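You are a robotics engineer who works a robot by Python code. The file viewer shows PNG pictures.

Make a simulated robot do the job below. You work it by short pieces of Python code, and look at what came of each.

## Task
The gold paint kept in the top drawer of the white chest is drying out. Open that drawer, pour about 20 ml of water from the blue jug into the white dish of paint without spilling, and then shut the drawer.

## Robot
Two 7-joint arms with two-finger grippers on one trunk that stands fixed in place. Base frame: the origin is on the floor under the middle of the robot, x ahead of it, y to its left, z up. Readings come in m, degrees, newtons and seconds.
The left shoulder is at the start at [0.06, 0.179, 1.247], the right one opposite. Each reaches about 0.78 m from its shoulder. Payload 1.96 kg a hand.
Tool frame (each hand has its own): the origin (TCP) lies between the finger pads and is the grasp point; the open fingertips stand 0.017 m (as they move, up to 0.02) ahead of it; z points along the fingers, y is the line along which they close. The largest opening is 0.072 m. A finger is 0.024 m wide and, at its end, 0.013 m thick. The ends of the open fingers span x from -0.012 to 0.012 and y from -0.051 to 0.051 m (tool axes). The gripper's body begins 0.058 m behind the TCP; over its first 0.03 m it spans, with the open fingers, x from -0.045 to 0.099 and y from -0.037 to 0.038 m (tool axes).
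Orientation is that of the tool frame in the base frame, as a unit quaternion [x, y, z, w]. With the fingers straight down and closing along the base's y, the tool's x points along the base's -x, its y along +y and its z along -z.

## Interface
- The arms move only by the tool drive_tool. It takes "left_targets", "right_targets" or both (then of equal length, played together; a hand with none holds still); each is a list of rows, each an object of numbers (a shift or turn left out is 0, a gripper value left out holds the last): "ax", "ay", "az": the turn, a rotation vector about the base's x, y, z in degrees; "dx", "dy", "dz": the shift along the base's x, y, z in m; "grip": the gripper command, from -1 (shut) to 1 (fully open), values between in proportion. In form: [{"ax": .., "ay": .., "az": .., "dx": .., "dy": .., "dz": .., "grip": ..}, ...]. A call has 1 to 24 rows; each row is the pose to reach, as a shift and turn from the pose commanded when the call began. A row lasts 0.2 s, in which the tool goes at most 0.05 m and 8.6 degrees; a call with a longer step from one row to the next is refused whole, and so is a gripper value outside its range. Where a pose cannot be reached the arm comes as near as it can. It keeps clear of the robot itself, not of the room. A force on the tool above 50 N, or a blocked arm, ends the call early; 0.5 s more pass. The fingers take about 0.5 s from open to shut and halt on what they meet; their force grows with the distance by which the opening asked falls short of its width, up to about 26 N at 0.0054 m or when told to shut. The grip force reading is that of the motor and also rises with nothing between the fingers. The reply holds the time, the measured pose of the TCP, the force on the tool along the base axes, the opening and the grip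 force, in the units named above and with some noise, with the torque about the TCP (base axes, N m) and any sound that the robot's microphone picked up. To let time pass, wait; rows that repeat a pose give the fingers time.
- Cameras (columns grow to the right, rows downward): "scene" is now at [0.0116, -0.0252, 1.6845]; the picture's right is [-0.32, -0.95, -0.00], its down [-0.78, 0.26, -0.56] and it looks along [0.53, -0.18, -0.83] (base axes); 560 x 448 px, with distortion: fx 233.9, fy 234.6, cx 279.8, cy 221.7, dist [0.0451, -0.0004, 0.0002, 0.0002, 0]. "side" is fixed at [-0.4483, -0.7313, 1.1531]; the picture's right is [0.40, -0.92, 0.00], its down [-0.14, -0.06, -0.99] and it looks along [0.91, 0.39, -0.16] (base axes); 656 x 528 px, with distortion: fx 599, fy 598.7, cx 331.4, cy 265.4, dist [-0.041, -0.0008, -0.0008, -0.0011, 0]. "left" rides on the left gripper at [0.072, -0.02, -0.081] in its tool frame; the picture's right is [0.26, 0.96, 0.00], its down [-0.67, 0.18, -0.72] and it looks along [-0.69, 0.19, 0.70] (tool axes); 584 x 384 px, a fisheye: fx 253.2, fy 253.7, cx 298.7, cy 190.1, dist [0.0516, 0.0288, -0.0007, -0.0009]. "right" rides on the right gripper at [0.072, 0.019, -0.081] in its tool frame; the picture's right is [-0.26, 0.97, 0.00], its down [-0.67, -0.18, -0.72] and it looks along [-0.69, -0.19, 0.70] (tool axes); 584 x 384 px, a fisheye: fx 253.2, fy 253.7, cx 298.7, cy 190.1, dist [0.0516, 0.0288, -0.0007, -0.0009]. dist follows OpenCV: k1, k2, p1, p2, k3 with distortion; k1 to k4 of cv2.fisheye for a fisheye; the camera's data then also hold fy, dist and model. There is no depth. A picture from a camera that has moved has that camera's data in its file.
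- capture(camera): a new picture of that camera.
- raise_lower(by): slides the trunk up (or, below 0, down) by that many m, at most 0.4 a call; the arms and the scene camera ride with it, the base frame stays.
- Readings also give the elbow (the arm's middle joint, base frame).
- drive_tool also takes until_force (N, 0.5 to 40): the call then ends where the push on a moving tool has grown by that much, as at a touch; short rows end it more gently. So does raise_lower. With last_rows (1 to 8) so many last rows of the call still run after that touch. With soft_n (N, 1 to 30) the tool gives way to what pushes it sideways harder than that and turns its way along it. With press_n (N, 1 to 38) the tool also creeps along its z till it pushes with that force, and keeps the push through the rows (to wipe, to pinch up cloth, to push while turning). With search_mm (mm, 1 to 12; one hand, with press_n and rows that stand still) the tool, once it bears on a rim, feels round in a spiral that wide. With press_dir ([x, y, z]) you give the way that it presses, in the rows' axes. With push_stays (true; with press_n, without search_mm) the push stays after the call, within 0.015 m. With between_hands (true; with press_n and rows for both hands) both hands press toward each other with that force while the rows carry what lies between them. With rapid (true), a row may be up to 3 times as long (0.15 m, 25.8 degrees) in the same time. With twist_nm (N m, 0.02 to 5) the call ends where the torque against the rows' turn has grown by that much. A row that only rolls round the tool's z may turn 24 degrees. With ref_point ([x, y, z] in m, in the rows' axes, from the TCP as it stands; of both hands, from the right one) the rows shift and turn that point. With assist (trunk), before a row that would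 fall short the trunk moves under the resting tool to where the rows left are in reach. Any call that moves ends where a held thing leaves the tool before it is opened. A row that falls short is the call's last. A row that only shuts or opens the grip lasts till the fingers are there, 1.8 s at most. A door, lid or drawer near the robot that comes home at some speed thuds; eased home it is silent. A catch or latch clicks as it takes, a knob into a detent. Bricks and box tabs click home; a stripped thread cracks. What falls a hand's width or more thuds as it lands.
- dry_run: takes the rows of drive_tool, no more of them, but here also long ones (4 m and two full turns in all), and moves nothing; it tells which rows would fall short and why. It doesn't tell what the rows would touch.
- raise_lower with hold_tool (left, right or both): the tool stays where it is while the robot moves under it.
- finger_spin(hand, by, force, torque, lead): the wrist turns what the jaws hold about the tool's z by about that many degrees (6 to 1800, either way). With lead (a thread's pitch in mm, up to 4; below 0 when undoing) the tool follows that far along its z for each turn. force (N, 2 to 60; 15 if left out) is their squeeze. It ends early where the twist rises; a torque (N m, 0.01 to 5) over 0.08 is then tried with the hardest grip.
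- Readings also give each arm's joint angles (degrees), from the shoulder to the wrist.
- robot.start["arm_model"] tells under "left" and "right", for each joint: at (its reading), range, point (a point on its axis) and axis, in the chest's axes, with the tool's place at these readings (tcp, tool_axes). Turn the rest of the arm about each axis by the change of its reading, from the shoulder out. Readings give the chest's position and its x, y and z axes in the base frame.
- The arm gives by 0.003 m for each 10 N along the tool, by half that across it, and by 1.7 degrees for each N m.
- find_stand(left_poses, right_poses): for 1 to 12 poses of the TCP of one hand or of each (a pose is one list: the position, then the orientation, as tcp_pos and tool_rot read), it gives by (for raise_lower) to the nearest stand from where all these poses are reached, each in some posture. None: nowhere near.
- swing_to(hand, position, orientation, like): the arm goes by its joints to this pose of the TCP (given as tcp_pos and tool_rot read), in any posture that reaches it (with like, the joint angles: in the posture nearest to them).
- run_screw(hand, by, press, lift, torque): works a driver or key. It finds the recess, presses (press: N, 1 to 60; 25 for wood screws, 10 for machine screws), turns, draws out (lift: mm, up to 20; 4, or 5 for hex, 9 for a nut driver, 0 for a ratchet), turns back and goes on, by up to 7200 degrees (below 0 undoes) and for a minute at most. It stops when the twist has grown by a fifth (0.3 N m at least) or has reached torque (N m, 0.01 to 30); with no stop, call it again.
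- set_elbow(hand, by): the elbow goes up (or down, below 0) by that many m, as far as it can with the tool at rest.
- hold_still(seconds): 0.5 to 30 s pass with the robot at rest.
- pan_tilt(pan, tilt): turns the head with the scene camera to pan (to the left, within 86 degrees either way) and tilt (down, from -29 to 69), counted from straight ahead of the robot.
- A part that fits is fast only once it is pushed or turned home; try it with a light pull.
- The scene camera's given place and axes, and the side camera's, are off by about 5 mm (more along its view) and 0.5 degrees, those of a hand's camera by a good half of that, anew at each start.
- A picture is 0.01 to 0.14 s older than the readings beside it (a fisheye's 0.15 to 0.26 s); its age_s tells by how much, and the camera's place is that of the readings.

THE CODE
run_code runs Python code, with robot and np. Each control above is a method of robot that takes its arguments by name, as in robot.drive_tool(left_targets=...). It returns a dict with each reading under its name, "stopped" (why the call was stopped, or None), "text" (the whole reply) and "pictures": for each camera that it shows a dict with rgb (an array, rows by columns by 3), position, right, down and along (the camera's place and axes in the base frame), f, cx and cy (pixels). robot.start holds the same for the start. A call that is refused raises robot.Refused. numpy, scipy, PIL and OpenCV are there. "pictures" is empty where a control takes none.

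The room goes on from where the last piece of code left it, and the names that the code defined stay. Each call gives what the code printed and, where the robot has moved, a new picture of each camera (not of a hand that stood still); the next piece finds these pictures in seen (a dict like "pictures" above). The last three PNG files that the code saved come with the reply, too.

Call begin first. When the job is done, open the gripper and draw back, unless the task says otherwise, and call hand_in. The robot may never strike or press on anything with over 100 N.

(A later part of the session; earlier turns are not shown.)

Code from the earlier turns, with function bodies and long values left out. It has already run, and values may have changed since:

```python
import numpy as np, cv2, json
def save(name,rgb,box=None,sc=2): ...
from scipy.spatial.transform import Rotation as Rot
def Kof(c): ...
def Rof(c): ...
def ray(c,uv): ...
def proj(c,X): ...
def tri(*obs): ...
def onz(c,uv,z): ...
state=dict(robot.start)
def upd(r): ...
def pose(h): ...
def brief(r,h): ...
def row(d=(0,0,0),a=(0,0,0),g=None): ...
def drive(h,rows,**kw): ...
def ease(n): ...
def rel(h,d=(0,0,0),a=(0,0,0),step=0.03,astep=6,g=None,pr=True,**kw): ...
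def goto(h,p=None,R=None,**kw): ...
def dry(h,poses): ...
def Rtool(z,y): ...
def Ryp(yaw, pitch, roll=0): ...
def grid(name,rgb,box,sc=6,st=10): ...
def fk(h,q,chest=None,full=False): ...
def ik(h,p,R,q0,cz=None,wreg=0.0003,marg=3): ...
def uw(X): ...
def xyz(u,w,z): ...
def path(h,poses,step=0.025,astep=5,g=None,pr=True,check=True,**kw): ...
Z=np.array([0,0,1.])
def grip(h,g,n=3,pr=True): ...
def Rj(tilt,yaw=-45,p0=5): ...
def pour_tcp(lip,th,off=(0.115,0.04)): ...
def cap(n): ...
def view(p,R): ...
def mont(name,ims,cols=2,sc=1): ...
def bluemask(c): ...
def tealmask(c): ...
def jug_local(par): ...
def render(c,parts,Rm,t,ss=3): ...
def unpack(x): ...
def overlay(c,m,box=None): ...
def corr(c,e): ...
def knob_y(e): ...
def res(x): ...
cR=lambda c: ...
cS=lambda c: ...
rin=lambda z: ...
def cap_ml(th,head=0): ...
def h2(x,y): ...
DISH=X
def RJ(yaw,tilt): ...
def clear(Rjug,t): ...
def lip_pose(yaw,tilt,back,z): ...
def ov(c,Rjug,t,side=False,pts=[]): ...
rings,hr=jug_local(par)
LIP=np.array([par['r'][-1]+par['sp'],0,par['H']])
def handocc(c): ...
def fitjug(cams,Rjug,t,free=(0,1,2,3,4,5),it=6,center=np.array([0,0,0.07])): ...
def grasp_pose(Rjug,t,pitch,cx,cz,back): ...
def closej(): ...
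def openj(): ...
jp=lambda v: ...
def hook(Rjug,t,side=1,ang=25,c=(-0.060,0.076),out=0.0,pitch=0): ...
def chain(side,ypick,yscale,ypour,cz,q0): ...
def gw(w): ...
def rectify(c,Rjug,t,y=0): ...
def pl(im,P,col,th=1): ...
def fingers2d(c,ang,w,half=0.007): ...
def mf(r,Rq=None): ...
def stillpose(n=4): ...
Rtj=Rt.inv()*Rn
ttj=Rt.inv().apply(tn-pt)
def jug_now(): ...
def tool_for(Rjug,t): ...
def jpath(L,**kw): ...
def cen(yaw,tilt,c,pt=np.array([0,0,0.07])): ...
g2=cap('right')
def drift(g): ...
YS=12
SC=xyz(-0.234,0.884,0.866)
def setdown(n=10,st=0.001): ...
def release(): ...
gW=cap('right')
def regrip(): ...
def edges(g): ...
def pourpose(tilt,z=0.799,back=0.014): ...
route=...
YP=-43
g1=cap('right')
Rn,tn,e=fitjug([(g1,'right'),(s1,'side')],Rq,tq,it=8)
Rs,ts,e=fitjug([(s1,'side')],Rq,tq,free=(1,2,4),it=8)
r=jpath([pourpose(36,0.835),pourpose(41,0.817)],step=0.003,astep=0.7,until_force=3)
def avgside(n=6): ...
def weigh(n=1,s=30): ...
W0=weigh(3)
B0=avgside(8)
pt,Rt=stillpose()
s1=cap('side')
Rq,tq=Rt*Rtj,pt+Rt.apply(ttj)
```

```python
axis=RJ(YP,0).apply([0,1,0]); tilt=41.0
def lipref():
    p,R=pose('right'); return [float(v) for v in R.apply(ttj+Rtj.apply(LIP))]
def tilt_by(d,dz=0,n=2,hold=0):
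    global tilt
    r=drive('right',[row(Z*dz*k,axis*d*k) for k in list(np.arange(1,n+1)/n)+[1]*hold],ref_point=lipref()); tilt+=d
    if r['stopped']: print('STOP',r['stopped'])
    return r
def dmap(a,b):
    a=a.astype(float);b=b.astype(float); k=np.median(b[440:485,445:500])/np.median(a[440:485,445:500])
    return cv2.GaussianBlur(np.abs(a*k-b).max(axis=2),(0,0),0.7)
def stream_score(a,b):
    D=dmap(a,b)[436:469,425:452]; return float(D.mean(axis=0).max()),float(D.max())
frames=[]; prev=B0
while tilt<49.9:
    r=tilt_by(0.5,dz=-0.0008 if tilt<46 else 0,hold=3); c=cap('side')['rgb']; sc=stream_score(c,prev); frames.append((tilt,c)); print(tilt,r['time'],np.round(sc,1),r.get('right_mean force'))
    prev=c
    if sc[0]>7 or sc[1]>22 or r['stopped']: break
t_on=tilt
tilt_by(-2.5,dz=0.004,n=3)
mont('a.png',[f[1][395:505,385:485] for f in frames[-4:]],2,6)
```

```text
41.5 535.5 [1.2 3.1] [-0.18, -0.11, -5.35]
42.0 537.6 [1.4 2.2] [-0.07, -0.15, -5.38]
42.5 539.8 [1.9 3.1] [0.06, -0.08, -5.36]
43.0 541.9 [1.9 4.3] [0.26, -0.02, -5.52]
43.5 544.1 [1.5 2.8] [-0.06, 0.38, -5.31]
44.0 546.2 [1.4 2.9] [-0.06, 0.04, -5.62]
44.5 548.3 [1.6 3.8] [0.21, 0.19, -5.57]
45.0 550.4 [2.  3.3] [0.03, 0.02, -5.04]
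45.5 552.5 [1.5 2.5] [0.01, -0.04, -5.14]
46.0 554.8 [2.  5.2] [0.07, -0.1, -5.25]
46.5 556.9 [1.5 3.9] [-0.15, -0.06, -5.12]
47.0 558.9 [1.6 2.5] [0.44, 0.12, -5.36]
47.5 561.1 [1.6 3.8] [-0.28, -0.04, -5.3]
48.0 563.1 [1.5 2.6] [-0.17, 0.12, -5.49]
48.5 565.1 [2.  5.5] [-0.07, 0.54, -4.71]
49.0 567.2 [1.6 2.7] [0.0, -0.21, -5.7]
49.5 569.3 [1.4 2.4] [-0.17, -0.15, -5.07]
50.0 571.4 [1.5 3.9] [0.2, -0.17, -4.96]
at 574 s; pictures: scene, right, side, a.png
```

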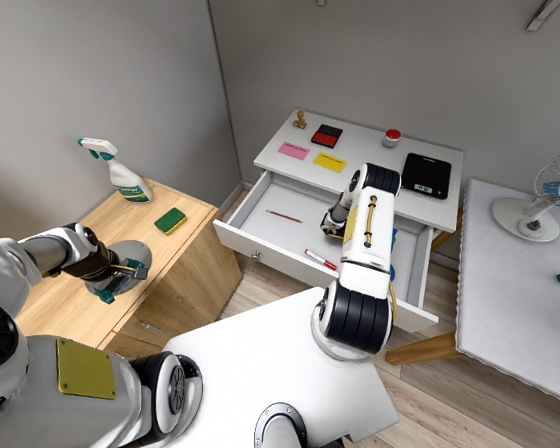

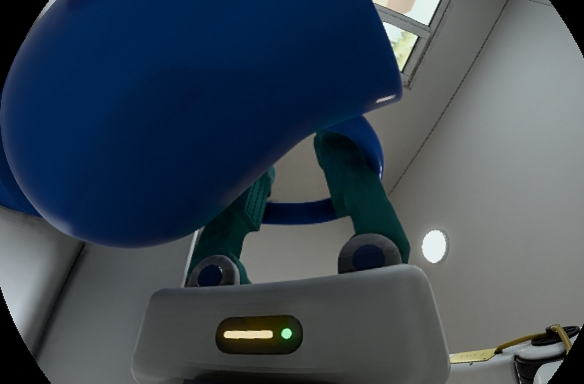

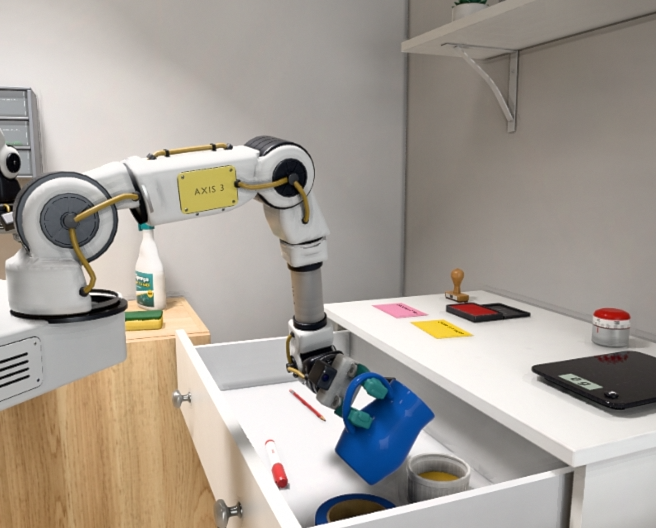

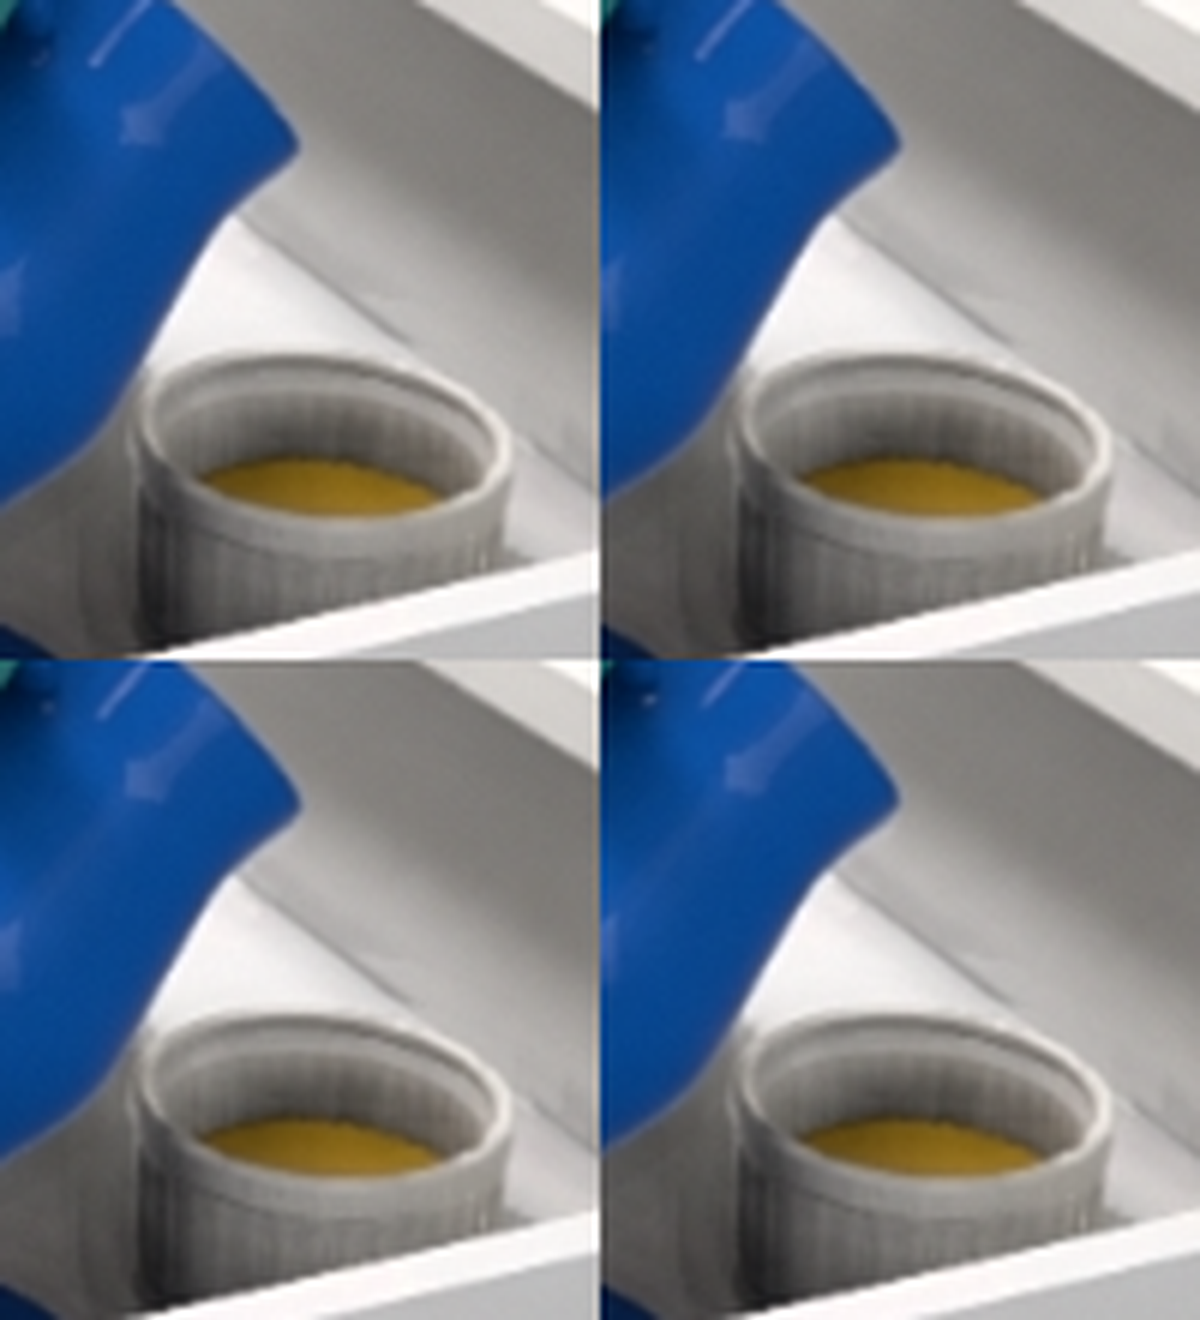

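```python
print(weigh(2))
pt,Rt=stillpose(); s1=cap('side'); Rq,tq=Rt*Rtj,pt+Rt.apply(ttj); print(tilt,Rq.as_euler('ZYX',degrees=True),uw(tq+Rq.apply(LIP)),{k:round(float(v),3) for k,v in clear(Rq,tq).items()})
Rs,ts,e=fitjug([(s1,'side')],Rq,tq,free=(1,2,4),it=8); print('side only',Rs.as_euler('ZYX',degrees=True),uw(ts+Rs.apply(LIP)),e)
lip=tq+Rq.apply(LIP)
Lc=seen['left'] if 'left' in seen else cap('left'); pl_,Rl_=pose('left')
camL_p=Rl_.inv().apply(Lc['position']-pl_); camL_R=Rl_.inv().as_matrix()@Rof(Lc); print(camL_p)
def camL(p,R):
    c=dict(Lc); c['position']=p+R.apply(camL_p); c['right'],c['down'],c['along']=(R.as_matrix()@camL_R).T; return c
print('right arm',[uw(x).round(2) for x in fk('right',state['right_joint angles'],full=True)[2][3:]])
for (u_,w_,z_) in [(0.18,0.62,1.0),(0.16,0.62,0.98),(0.2,0.64,1.0)]:
  for yaw,pit,rol in [(-45,30,180),(-45,30,90),(-45,30,-90),(-60,20,180),(-60,35,0),(-55,20,120),(-55,20,-120),(-55,30,-60),(-55,30,60)]:
    p,R=xyz(u_,w_,z_),Ryp(yaw,pit,rol); best=None
    for q0 in ([-40,60,0,60,0,-20,0],[-40,60,20,60,-40,-30,100],[-40,60,20,60,40,-30,-100]):
        q,ep,ea=ik('left',p,R,q0)
        if ep<0.002 and ea<1: best=q;break
    if best is not None:
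        c=camL(p,R); d=c['position']-lip; print((u_,w_,z_),(yaw,pit,rol),best.round(),proj(c,[lip,DISH]).round().tolist(),np.linalg.norm(d).round(3),(d@Rq.apply([0,0,1])/np.linalg.norm(d)).round(2))
```

```text
F [[0.02, 0.06, -5.33], [0.02, -0.03, -5.37]] w 0.0223
545.361875637105
47.5 [-43.3864  47.6278   0.0399] [-0.1509  0.6247  0.8142] {'dish': 0.041, 'tape': 0.019, 'meas': 0.085, 'floor': 0.047, 'top': 0.052}
side only [-43.3878  46.2416   0.0389] [-0.1519  0.6256  0.8141] 54.70079381588681
[ 0.0728 -0.0186 -0.0812]
right arm [array([-0.04,  0.43,  1.15]), array([-0.02,  0.48,  1.06]), array([0.03, 0.51, 0.86]), array([-0.04,  0.51,  0.86])]
(0.18, 0.62, 1.0) (-45, 30, 180) [-19.  71.  53.  59.  74. -22.  62.] [[471.0, 248.0], [437.0, 243.0]] 0.455 0.38
(0.18, 0.62, 1.0) (-45, 30, 90) [-58.  62. -29.  59. -85. -13.  17.] [[155.0, 261.0], [132.0, 228.0]] 0.463 0.19
(0.18, 0.62, 1.0) (-45, 30, -90) [-44.  59.  -1.  59.  42.   2.  48.] [[650.0, -205.0], [634.0, -138.0]] 0.36 0.33
(0.18, 0.62, 1.0) (-60, 20, 180) [-10.  77.  61.  61.  57.  -4.  61.] [[460.0, 217.0], [426.0, 223.0]] 0.462 0.35
(0.18, 0.62, 1.0) (-60, 35, 0) [-27.  66.  30.  50.  -1.  17. -32.] [[20.0, -70.0], [60.0, -122.0]] 0.399 0.1
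(0.18, 0.62, 1.0) (-55, 20, 120) [-59.  65. -34.  63. -44. -29. -53.] [[262.0, 274.0], [230.0, 258.0]] 0.479 0.25
(0.18, 0.62, 1.0) (-55, 20, -120) [-13.  73.  55.  63.  26.  -9.  40.] [[634.0, 15.0], [605.0, 58.0]] 0.397 0.33
(0.18, 0.62, 1.0) (-55, 30, -60) [-29.  62.  23.  57.  19.   6.  17.] [[364.0, -357.0], [429.0, -305.0]] 0.358 0.21
(0.18, 0.62, 1.0) (-55, 30, 60) [-46.  61. -11.  57. -94. -17.  36.] [[86.0, 180.0], [71.0, 136.0]] 0.449 0.14
(0.16, 0.62, 0.98) (-45, 30, 180) [-21.  73.  53.  59.  66. -23.  69.] [[472.0, 247.0], [436.0, 241.0]] 0.427 0.37
(0.16, 0.62, 0.98) (-45, 30, 90) [-47.  61.  -2.  59. -44.  -0. -43.] [[160.0, 263.0], [136.0, 228.0]] 0.436 0.17
(0.16, 0.62, 0.98) (-45, 30, -90) [-47.  61.  -1.  59.  46.  -0.  45.] [[642.0, -208.0], [627.0, -136.0]] 0.332 0.32
(0.16, 0.62, 0.98) (-60, 20, 180) [-11.  84.  68.  61.  47.  -9.  62.] [[461.0, 214.0], [426.0, 221.0]] 0.434 0.34
(0.16, 0.62, 0.98) (-60, 35, 0) [-29.  67.  29.  51.  -4.  14. -28.] [[22.0, -57.0], [63.0, -114.0]] 0.373 0.07
(0.16, 0.62, 0.98) (-55, 20, 120) [-61.  68. -35.  63. -38. -29. -57.] [[267.0, 273.0], [233.0, 257.0]] 0.452 0.24
(0.16, 0.62, 0.98) (-55, 20, -120) [-15.  77.  56.  63.  21. -12.  42.] [[630.0, 11.0], [600.0, 57.0]] 0.369 0.32
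(0.16, 0.62, 0.98) (-55, 30, -60) [-32.  64.  22.  58.  19.   3.  18.] [[352.0, -351.0], [423.0, -298.0]] 0.331 0.18
(0.16, 0.62, 0.98) (-55, 30, 60) [-52.  63. -18.  58. -82. -18.  30.] [[92.0, 184.0], [76.0, 138.0]] 0.423 0.12
(0.2, 0.64, 1.0) (-45, 30, 180) [-20.  79.  62.  47.  81. -24.  42.] [[478.0, 261.0], [444.0, 254.0]] 0.47 0.4
(0.2, 0.64, 1.0) (-45, 30, 90) [-34.  67.  18.  47. -37.   9. -69.] [[148.0, 274.0], [126.0, 241.0]] 0.477 0.22
(0.2, 0.64, 1.0) (-45, 30, -90) [-44.  66.  -5.  47.  35.   9.  57.] [[684.0, -216.0], [662.0, -147.0]] 0.372 0.36
(0.2, 0.64, 1.0) (-60, 20, 180) [-21.  73.  38.  49.  62.   9.  76.] [[471.0, 226.0], [436.0, 232.0]] 0.476 0.37
(0.2, 0.64, 1.0) (-60, 35, 0) [-31.  74.  25.  32.   5.  26. -37.] [[-5.0, -75.0], [37.0, -128.0]] 0.411 0.13
(0.2, 0.64, 1.0) (-55, 20, 120) [-54.  71. -35.  52. -52. -28. -44.] [[263.0, 287.0], [232.0, 270.0]] 0.494 0.27
(0.2, 0.64, 1.0) (-55, 20, -120) [-18.  75.  48.  52.  34.  -2.  36.] [[660.0, 15.0], [626.0, 57.0]] 0.408 0.36
(0.2, 0.64, 1.0) (-55, 30, -60) [-31.  69.  20.  44.  20.  13.  17.] [[370.0, -392.0], [437.0, -335.0]] 0.368 0.24
(0.2, 0.64, 1.0) (-55, 30, 60) [ -44.   68.  -14.   44. -107.  -21.   52.] [[75.0, 191.0], [60.0, 148.0]] 0.463 0.17
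at 641 s; pictures: scene, side
```

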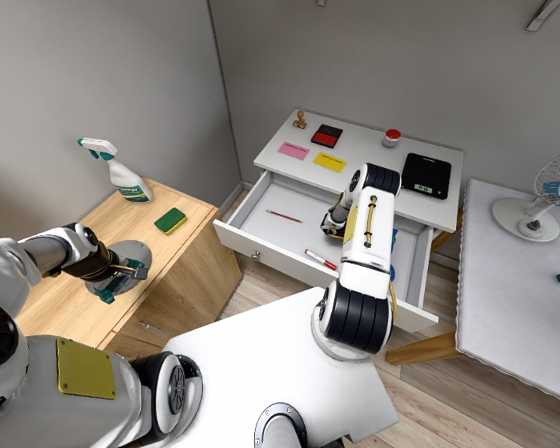

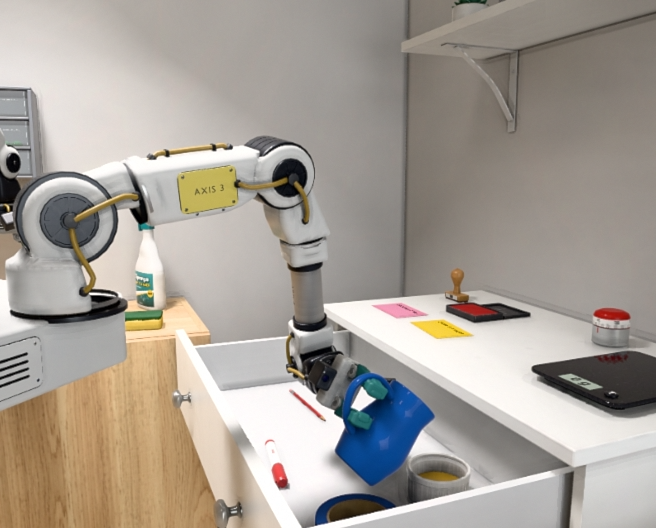

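```python
def level(a):
    a=a.astype(float)[460:479,430:447]; y=np.clip(((a[...,0]-a[...,2])/(a[...,0]+1)-0.2)/0.5,0,1); return float(y.sum(axis=0).mean())
L0=level(B0); print(L0,[round(level(f[1])-L0,2) for f in frames])
tilt_by(0,dz=-0.010,n=5,hold=2); tilt_by(2.0,dz=-0.002,n=4,hold=3)
prev=cap('side')['rgb']; frames=[]
while tilt<53.9:
    r=tilt_by(0.5,dz=-0.0008,hold=3); c=cap('side')['rgb']; sc=stream_score(c,prev); frames.append((tilt,c)); lv=level(c)-L0; print(tilt,r['time'],np.round(sc,1),round(lv,2),r.get('right_mean force'))
    prev=c
    if sc[0]>5 or sc[1]>14 or abs(lv)>0.5 or r['stopped']: break
t_on=tilt
tilt_by(-3,dz=0.005,n=3)
mont('a.png',[f[1][395:505,385:485] for f in frames[-4:]],2,6)
```

```text
7.653976667290046 [0.01, 0.0, -0.01, -0.0, 0.02, 0.01, -0.0, -0.01, 0.0, -0.0, -0.0, -0.03, -0.01, -0.03, -0.01, -0.01, -0.02, -0.03]
50.0 648.3 [ 8.9 42.6] -0.02 [-0.21, -0.33, -5.18]
at 651 s; pictures: scene, right, side, a.png
```

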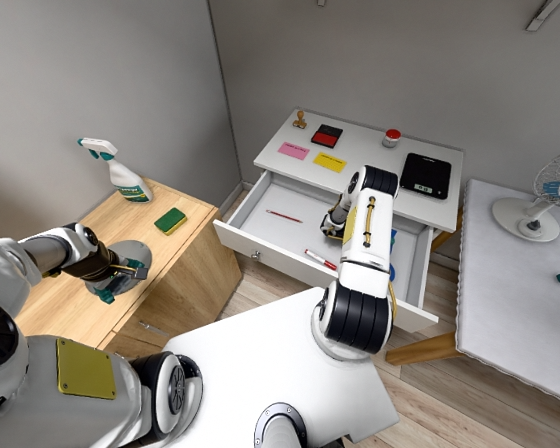

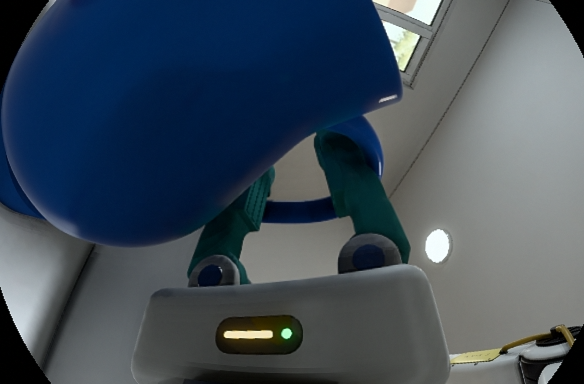

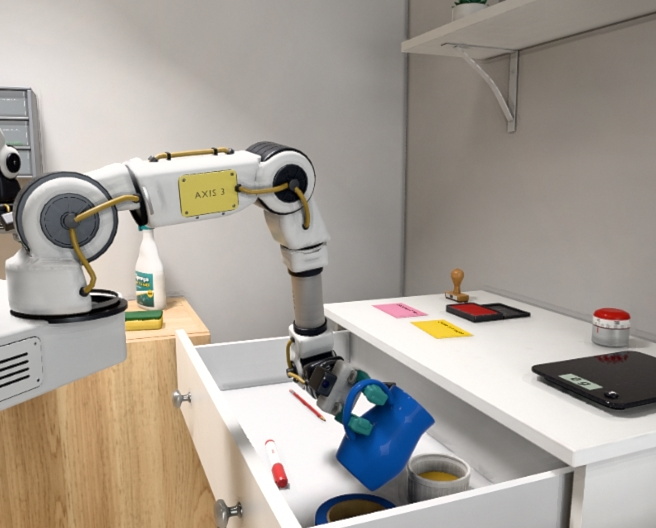

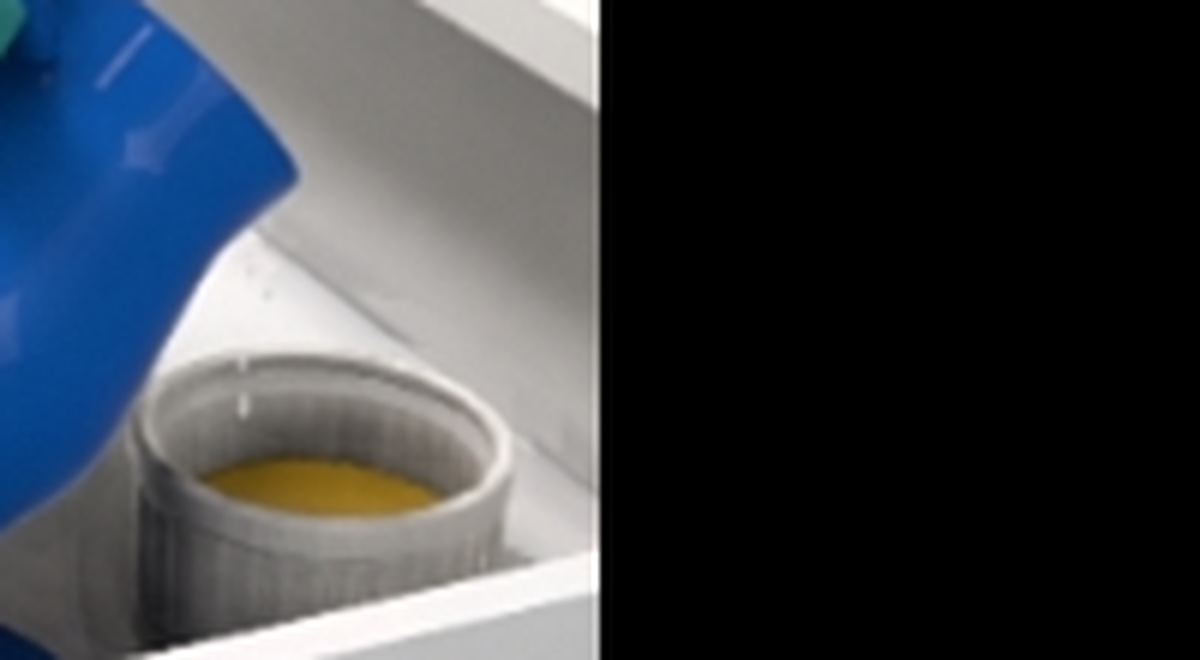

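```python
fD=frames[-1][1]; D=np.clip(dmap(fD,B0)*4,0,255).astype(np.uint8)
Bn=avgside(6); print('level',level(Bn)-L0)
mont('a.png',[fD[410:528,340:490],np.dstack([D]*3)[410:528,340:490],B0[410:528,340:490],Bn[410:528,340:490]],2,5)
fwd=RJ(YP,0).apply([1,0,0])
r=drive('right',[row(fwd*0.015*k) for k in ease(14)]+[row(fwd*0.015)]*2)
pt,Rt=stillpose(); Rq,tq=Rt*Rtj,pt+Rt.apply(ttj); print(tilt,Rq.as_euler('ZYX',degrees=True),uw(tq+Rq.apply(LIP)),{k:round(float(v),3) for k,v in clear(Rq,tq).items()})
```

```text
level -0.009504687845796056
47.0 [-43.2234  47.1753   0.0809] [-0.1482  0.6392  0.8058] {'dish': 0.024, 'tape': 0.01, 'meas': 0.074, 'floor': 0.038, 'top': 0.04}
at 670 s; pictures: scene, right, side, a.png
```

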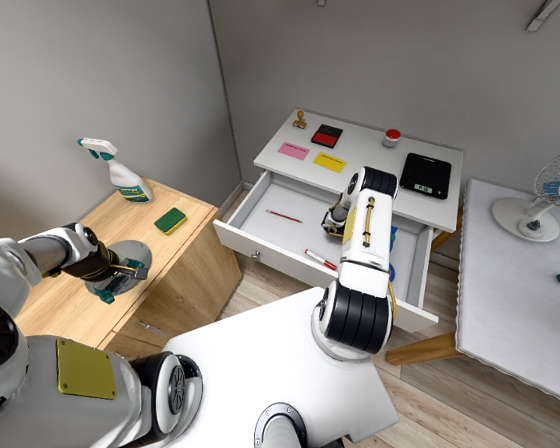

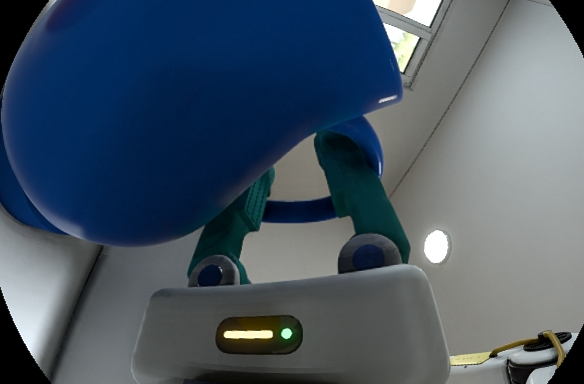

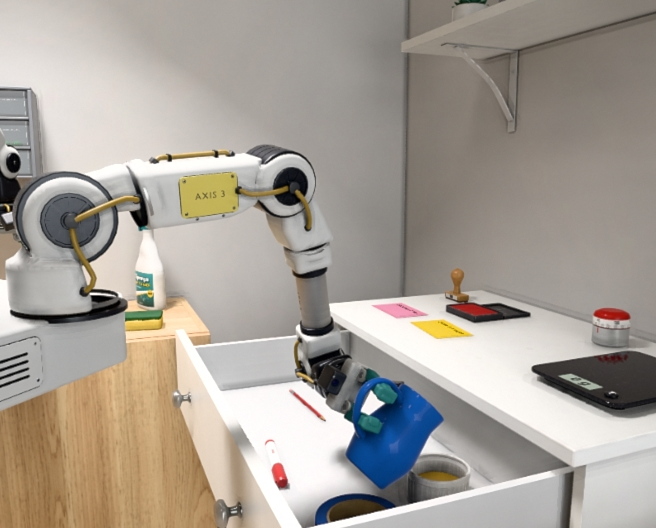

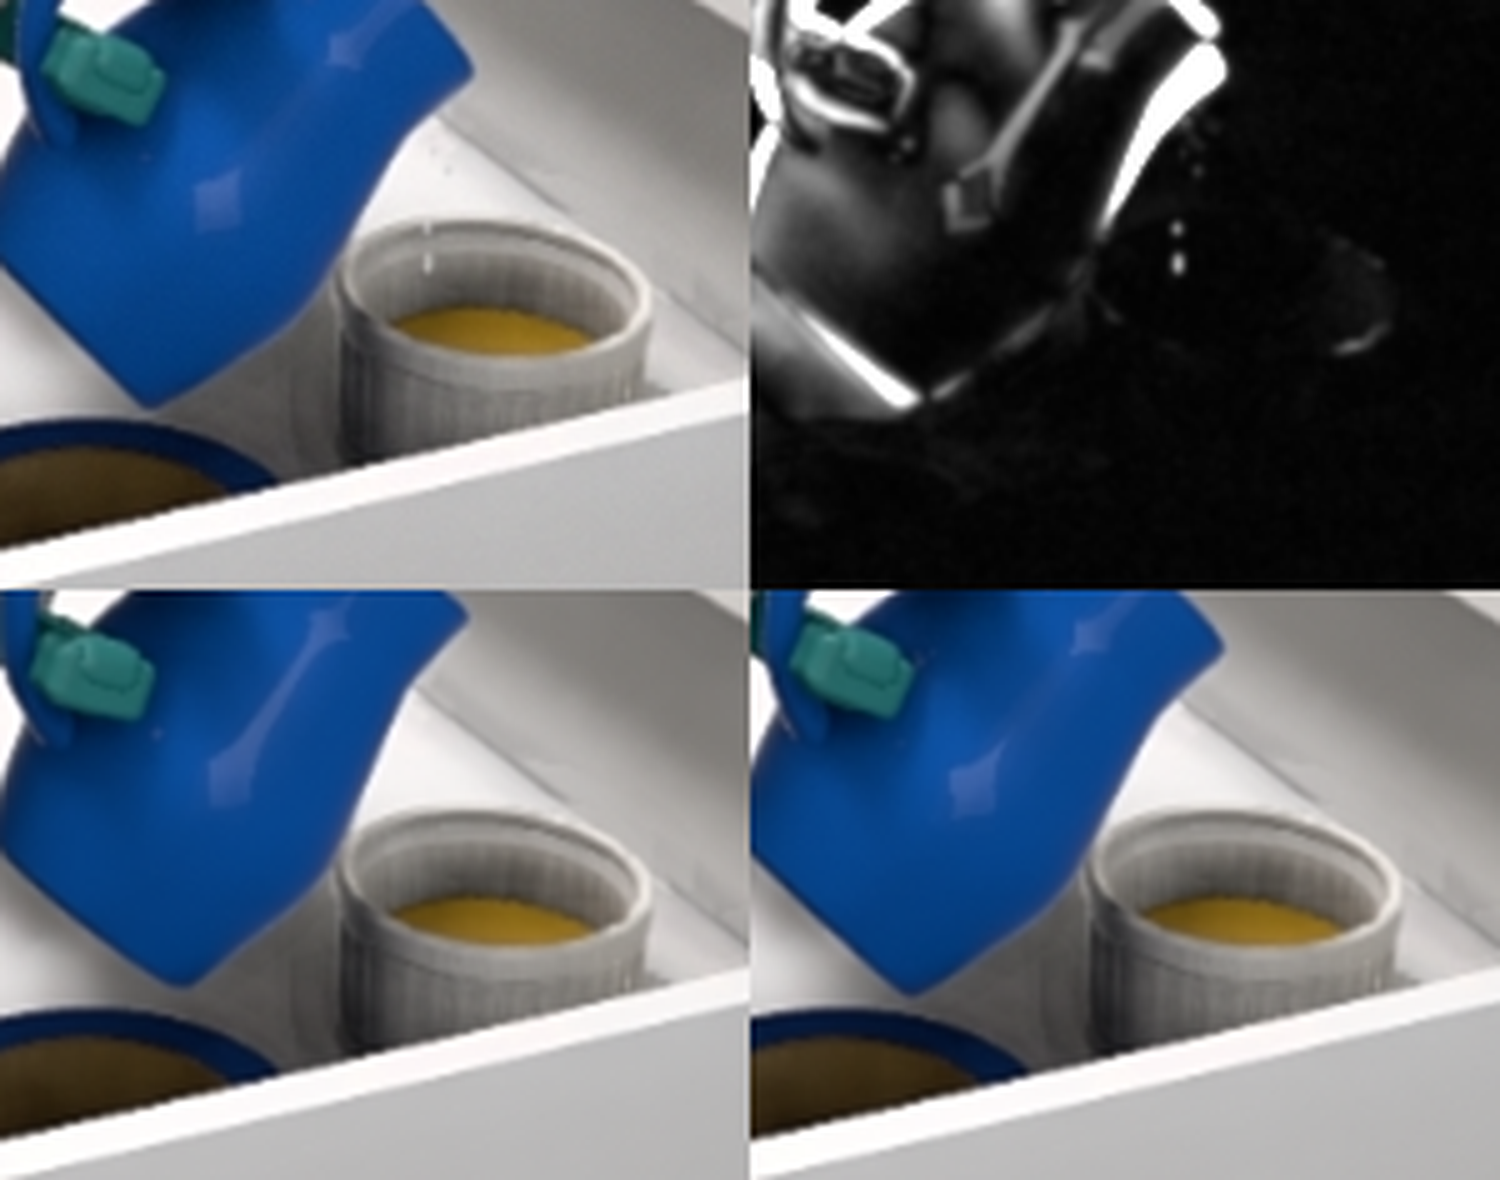

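```python
def pulse(top,nfr,stop_lv=9,back=47.0):
    d=top-tilt; tilt_by(d,dz=-0.0012*d,n=max(2,int(np.ceil(d/1.2)))); fr=[]
    for i in range(nfr):
        c=cap('side')['rgb']; fr.append(c)
        if level(c)-L0>stop_lv: break
    d=back-tilt; r=tilt_by(d,dz=-0.0012*d,n=3); fr.append(cap('side')['rgb']); return fr
t0=state['time']; fr=pulse(51.5,3); print(state['time']-t0)
robot.hold_still(seconds=2); Bn=avgside(4); print([round(level(f)-L0,2) for f in fr],level(Bn)-L0)
mont('a.png',[f[405:505,390:490] for f in fr],2,6)
```

```text
4.2000000000000455
[-7.65, -7.65, -7.65, -7.65] -7.653976667290046
at 679 s; pictures: scene, side, a.png
```

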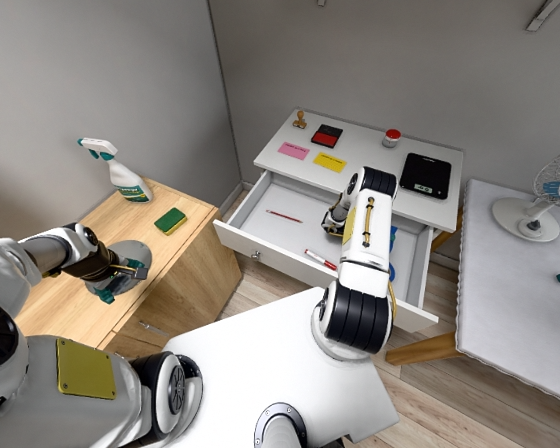

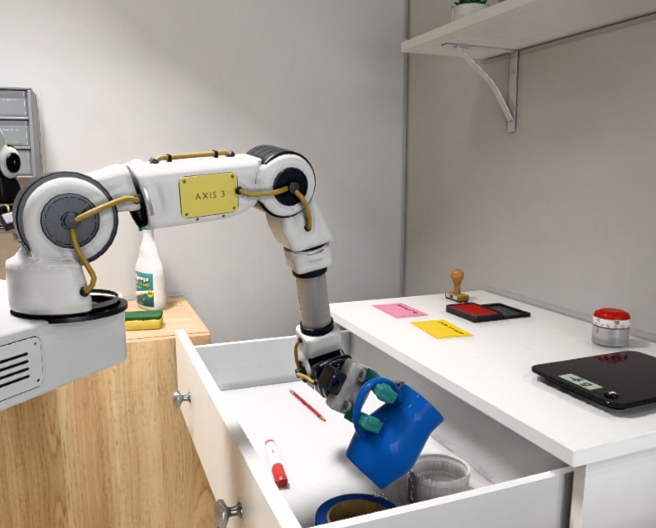

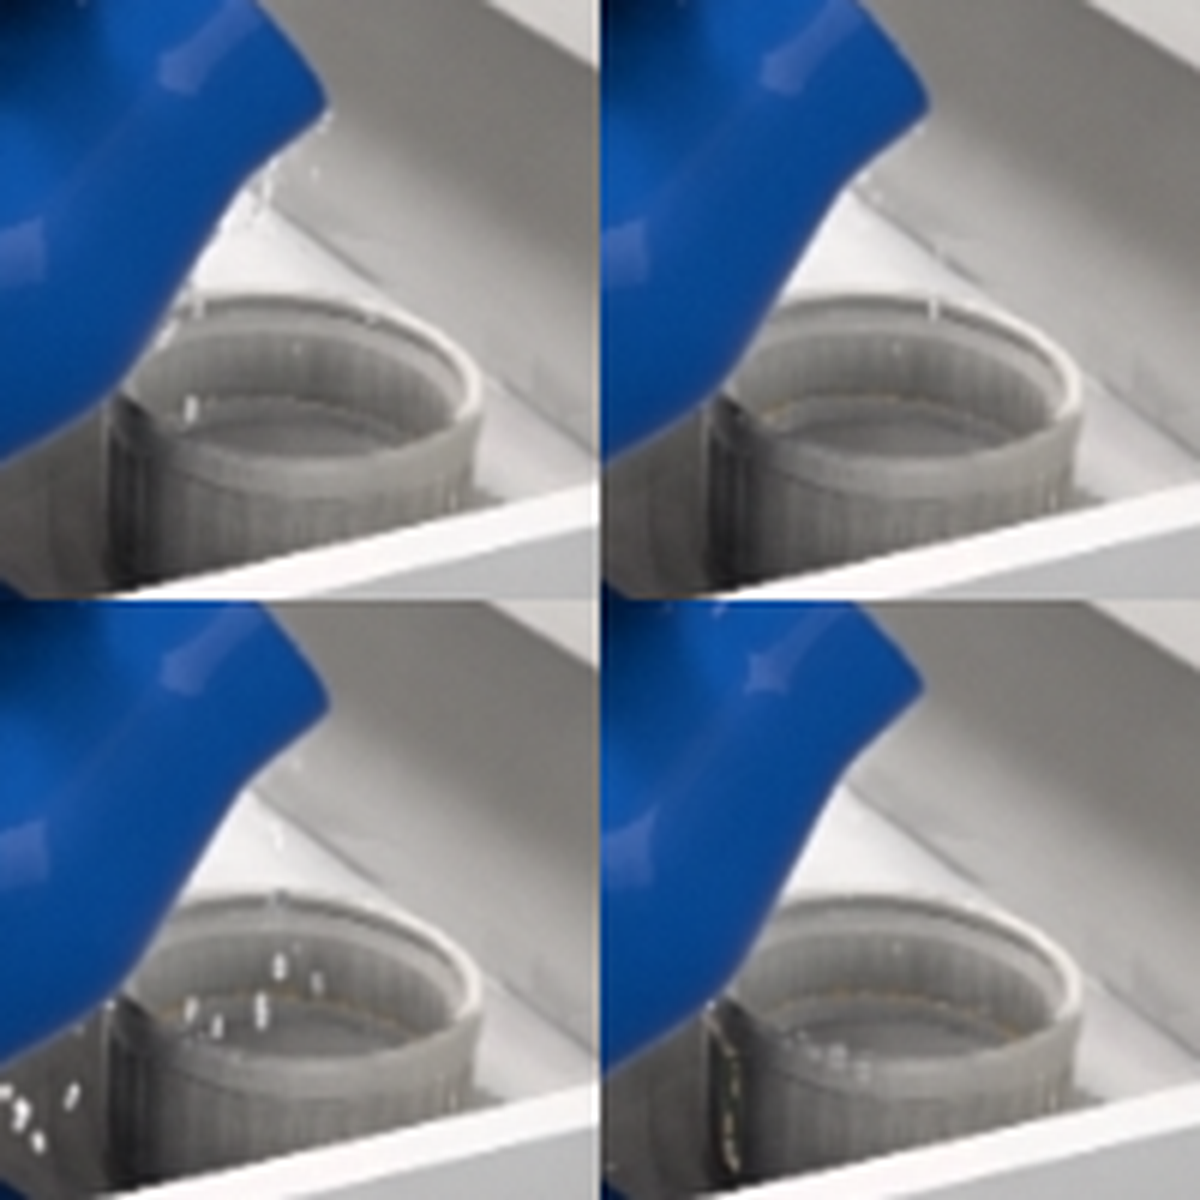

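```python
W1=weigh(6); print(W1)
Bn=avgside(8)
mont('a.png',[f[425:528,350:480] for f in fr],2,6)
mont('b.png',[B0[425:528,350:480],Bn[425:528,350:480]],1,8)
```

```text
F [[-0.03, -0.06, -5.2], [0.0, -0.01, -5.27], [-0.02, 0.0, -5.23], [-0.05, -0.05, -5.24], [-0.02, 0.0, -5.25], [-0.04, 0.02, -5.33]] w 0.0234
535.5079850492695
at 864 s; pictures: scene, side, a.png, b.png
```

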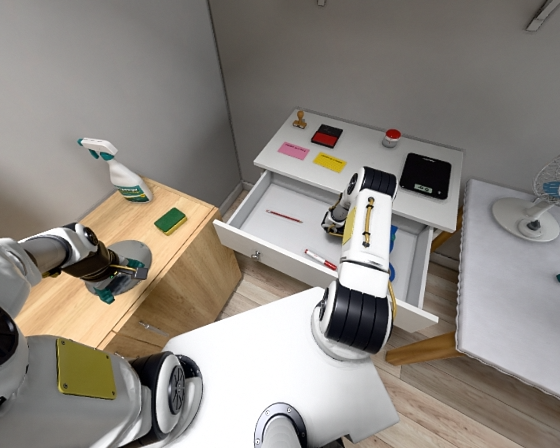

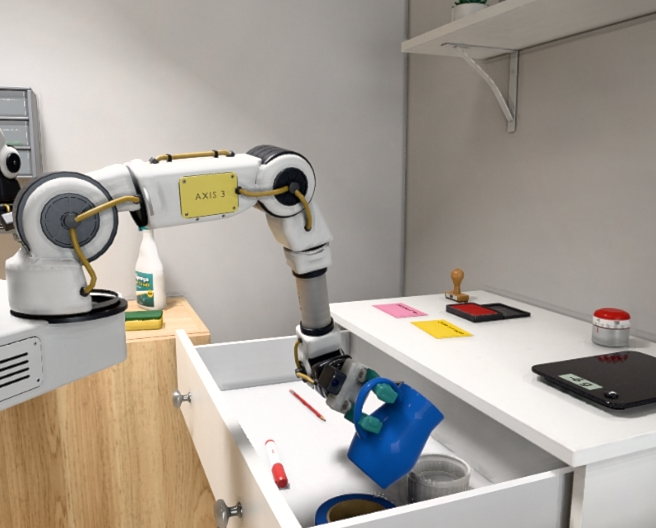

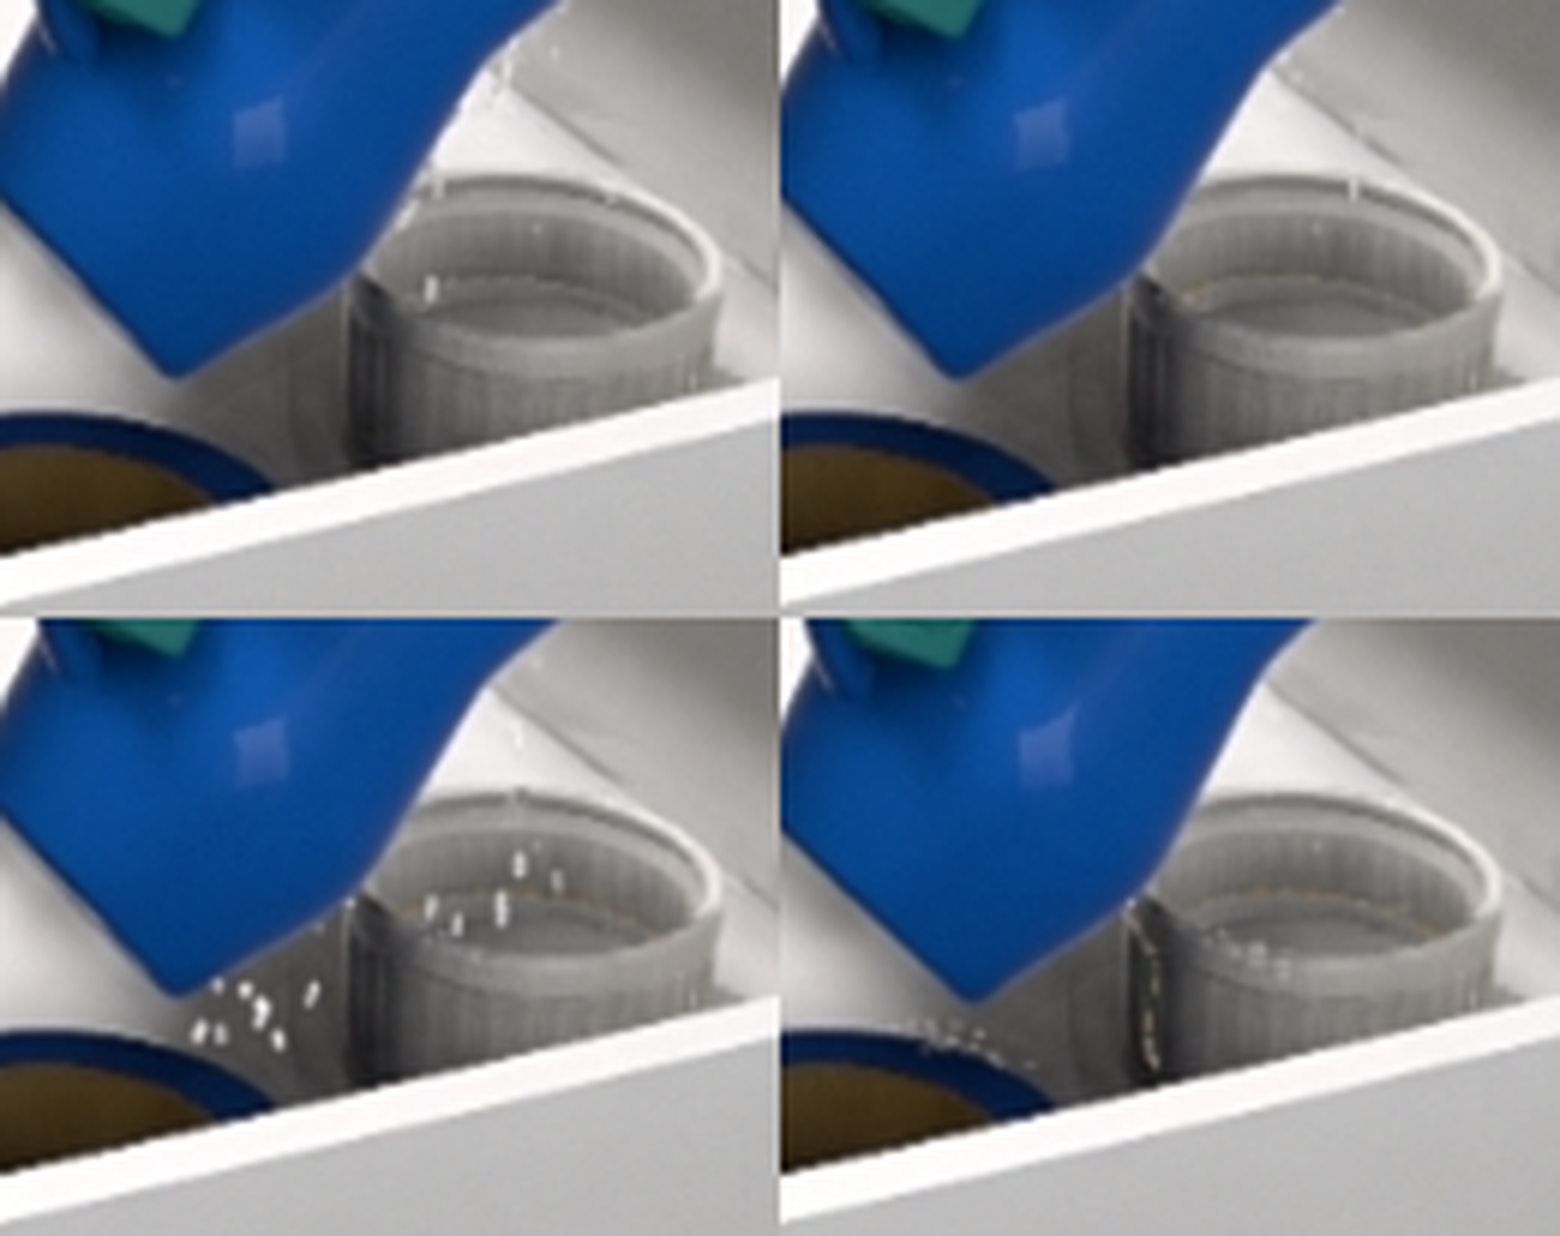

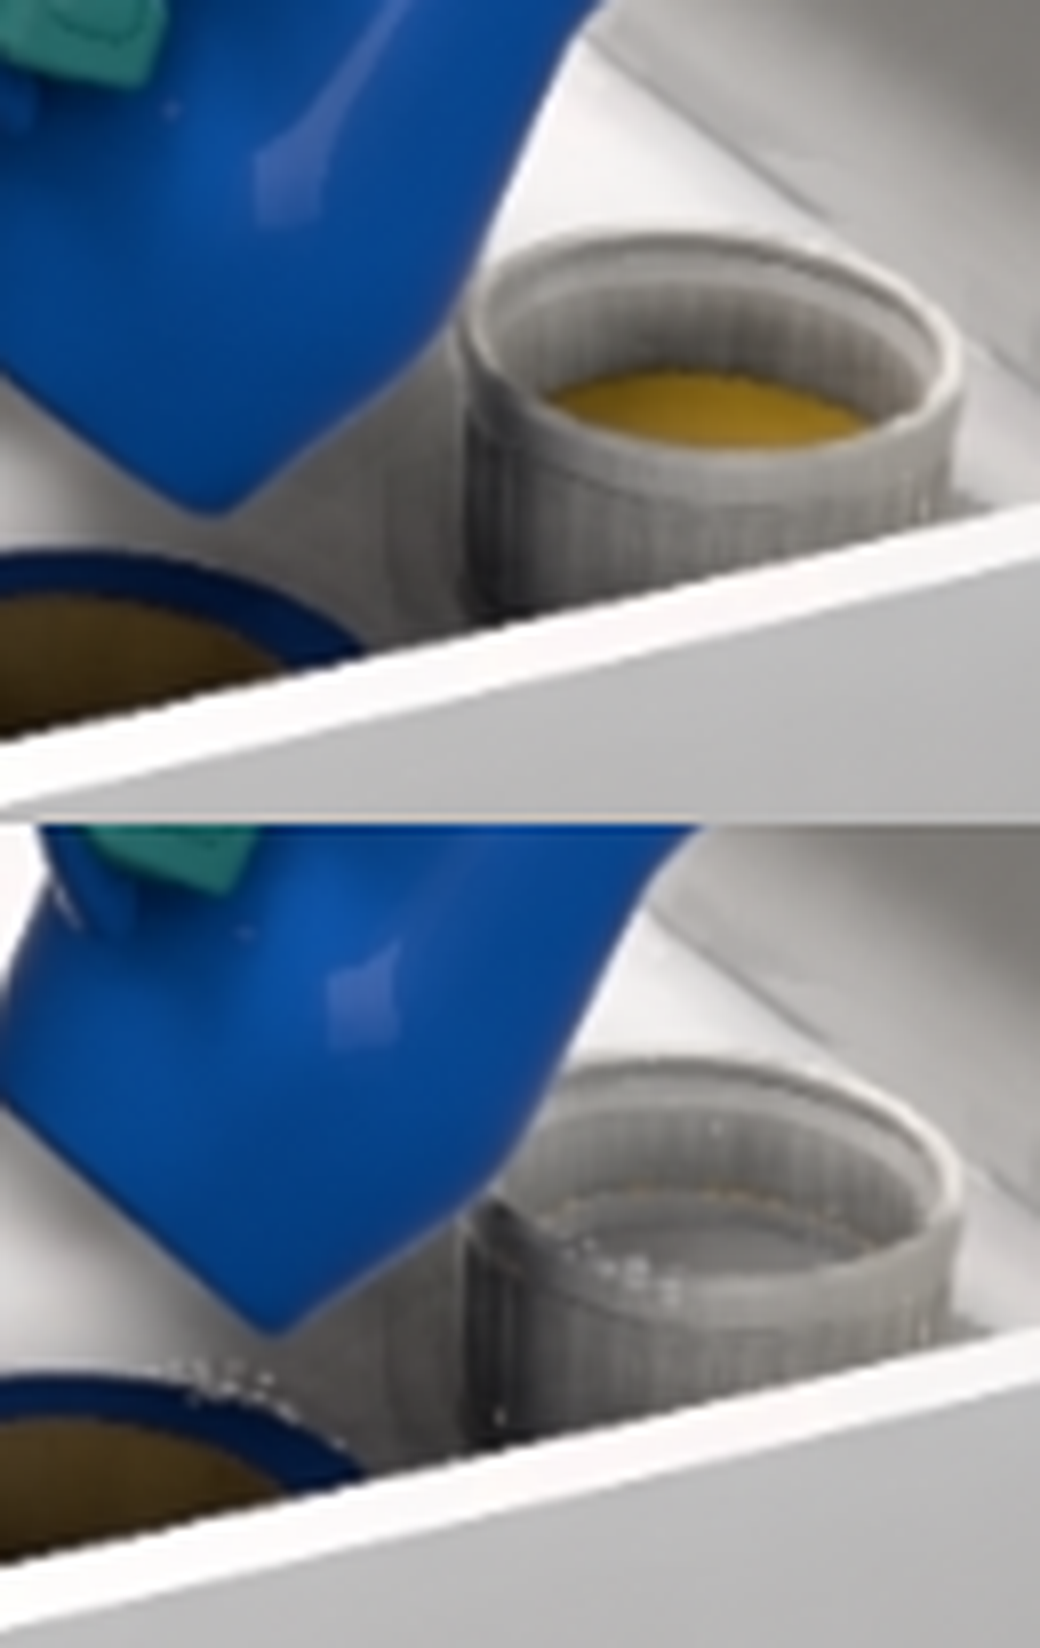

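```python
def softblue(rgb):
    a=rgb.astype(float); return np.clip(((a[...,2]-a[...,0])/(a[...,2]+8)-0.05)/0.65,0,1)
def sidefit(rgb,Rq,tq,it=8):
    cc=cS(s1); m=cv2.GaussianBlur(softblue(rgb),(0,0),1.2); sc=np.array([.0007,.0007,.008])
    f0=Rq.apply([0,1,0]); f0=np.cross(f0,Z); cen_=np.array([0,0,0.07])
    def mk(y):
        z=y*sc; Rn=Rq*Rot.from_rotvec([0,z[2],0]); return Rn,tq+Rq.apply(cen_)-Rn.apply(cen_)+f0*z[0]+Z*z[1]
    y=np.zeros(3)
    for rep in range(2):
        Rn,tn=mk(y); m0=(render(cc,(rings,),Rn.as_matrix(),tn)>.5).astype(np.uint8); mh=cv2.dilate((render(cc,(hr,),Rn.as_matrix(),tn)>.5).astype(np.uint8),np.ones((21,21)))>0
        k=9 if rep else 19
        ok=(cv2.dilate(m0,np.ones((k,k)))>0)&(cv2.erode(m0,np.ones((k,k)))==0)&~mh; ok[488:]=False
        f=lambda y:(cv2.GaussianBlur(render(cc,(rings,),mk(y)[0].as_matrix(),mk(y)[1],ss=4),(0,0),1.2)-m)[ok]
        for i in range(it//2+1):
            r0=f(y);Jm=np.array([(f(y+e)-f(y-e))/2 for e in np.eye(3)]).T; y=y-np.linalg.solve(Jm.T@Jm+0.02*np.eye(3),Jm.T@r0)
    Rn,tn=mk(y); return Rn.as_euler('ZYX',degrees=True)[1],uw(tn+Rn.apply(LIP)),f(y)@f(y)
def guess(t,w,z): Rq=RJ(YP,t); return Rq,xyz(-0.149,w,z)-Rq.apply(LIP)
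print('41 base',sidefit(B0,*guess(41,0.625,0.817)))
print('onset',sidefit(fD,*guess(49,0.625,0.801)))
for f,t,z in zip(fr,[51,51,51,46],[.80,.80,.80,.805]): print('pulse',sidefit(f,*guess(t,0.64,z)))
print('now',sidefit(Bn,*guess(46,0.64,0.805)))
for yaw in (-43,-50,-56):
    for z in (0.80,0.79): print(yaw,z,{k:round(float(v),3) for k,v in clear(*lip_pose(yaw,46,0.004,z)).items()})
    dry('right',[tool_for(*lip_pose(yaw,46,0.004,0.80)),tool_for(*lip_pose(yaw,57,0.004,0.79))])
```

```text
41 base (np.float64(40.22694749825891), array([-0.1489,  0.6267,  0.8166]), np.float64(37.163716103492))
onset (np.float64(48.55819300029865), array([-0.1489,  0.627 ,  0.8006]), np.float64(42.11623138067529))
pulse (np.float64(49.67043187583335), array([-0.1489,  0.6422,  0.8007]), np.float64(41.76837236010502))
pulse (np.float64(49.617058342457284), array([-0.1489,  0.6427,  0.8005]), np.float64(41.38952590366999))
pulse (np.float64(49.653287492605315), array([-0.1489,  0.6427,  0.8005]), np.float64(40.5903991548547))
pulse (np.float64(45.973410487132114), array([-0.1489,  0.6422,  0.8056]), np.float64(40.613421837309055))
now (np.float64(44.1224484762977), array([-0.1489,  0.6432,  0.809 ]), np.float64(42.29952781387786))
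-43 0.8 {'dish': 0.023, 'tape': 0.002, 'meas': 0.076, 'floor': 0.03, 'top': 0.048}
-43 0.79 {'dish': 0.016, 'tape': 0.0, 'meas': 0.074, 'floor': 0.02, 'top': 0.053}
every row is in reach
-50 0.8 {'dish': 0.023, 'tape': 0.002, 'meas': 0.066, 'floor': 0.03, 'top': 0.048}
-50 0.79 {'dish': 0.016, 'tape': 0.0, 'meas': 0.064, 'floor': 0.02, 'top': 0.053}
every row is in reach
-56 0.8 {'dish': 0.023, 'tape': 0.003, 'meas': 0.057, 'floor': 0.03, 'top': 0.047}
-56 0.79 {'dish': 0.016, 'tape': 0.0, 'meas': 0.055, 'floor': 0.02, 'top': 0.052}
every row is in reach
at 864 s; pictures: scene, side
```

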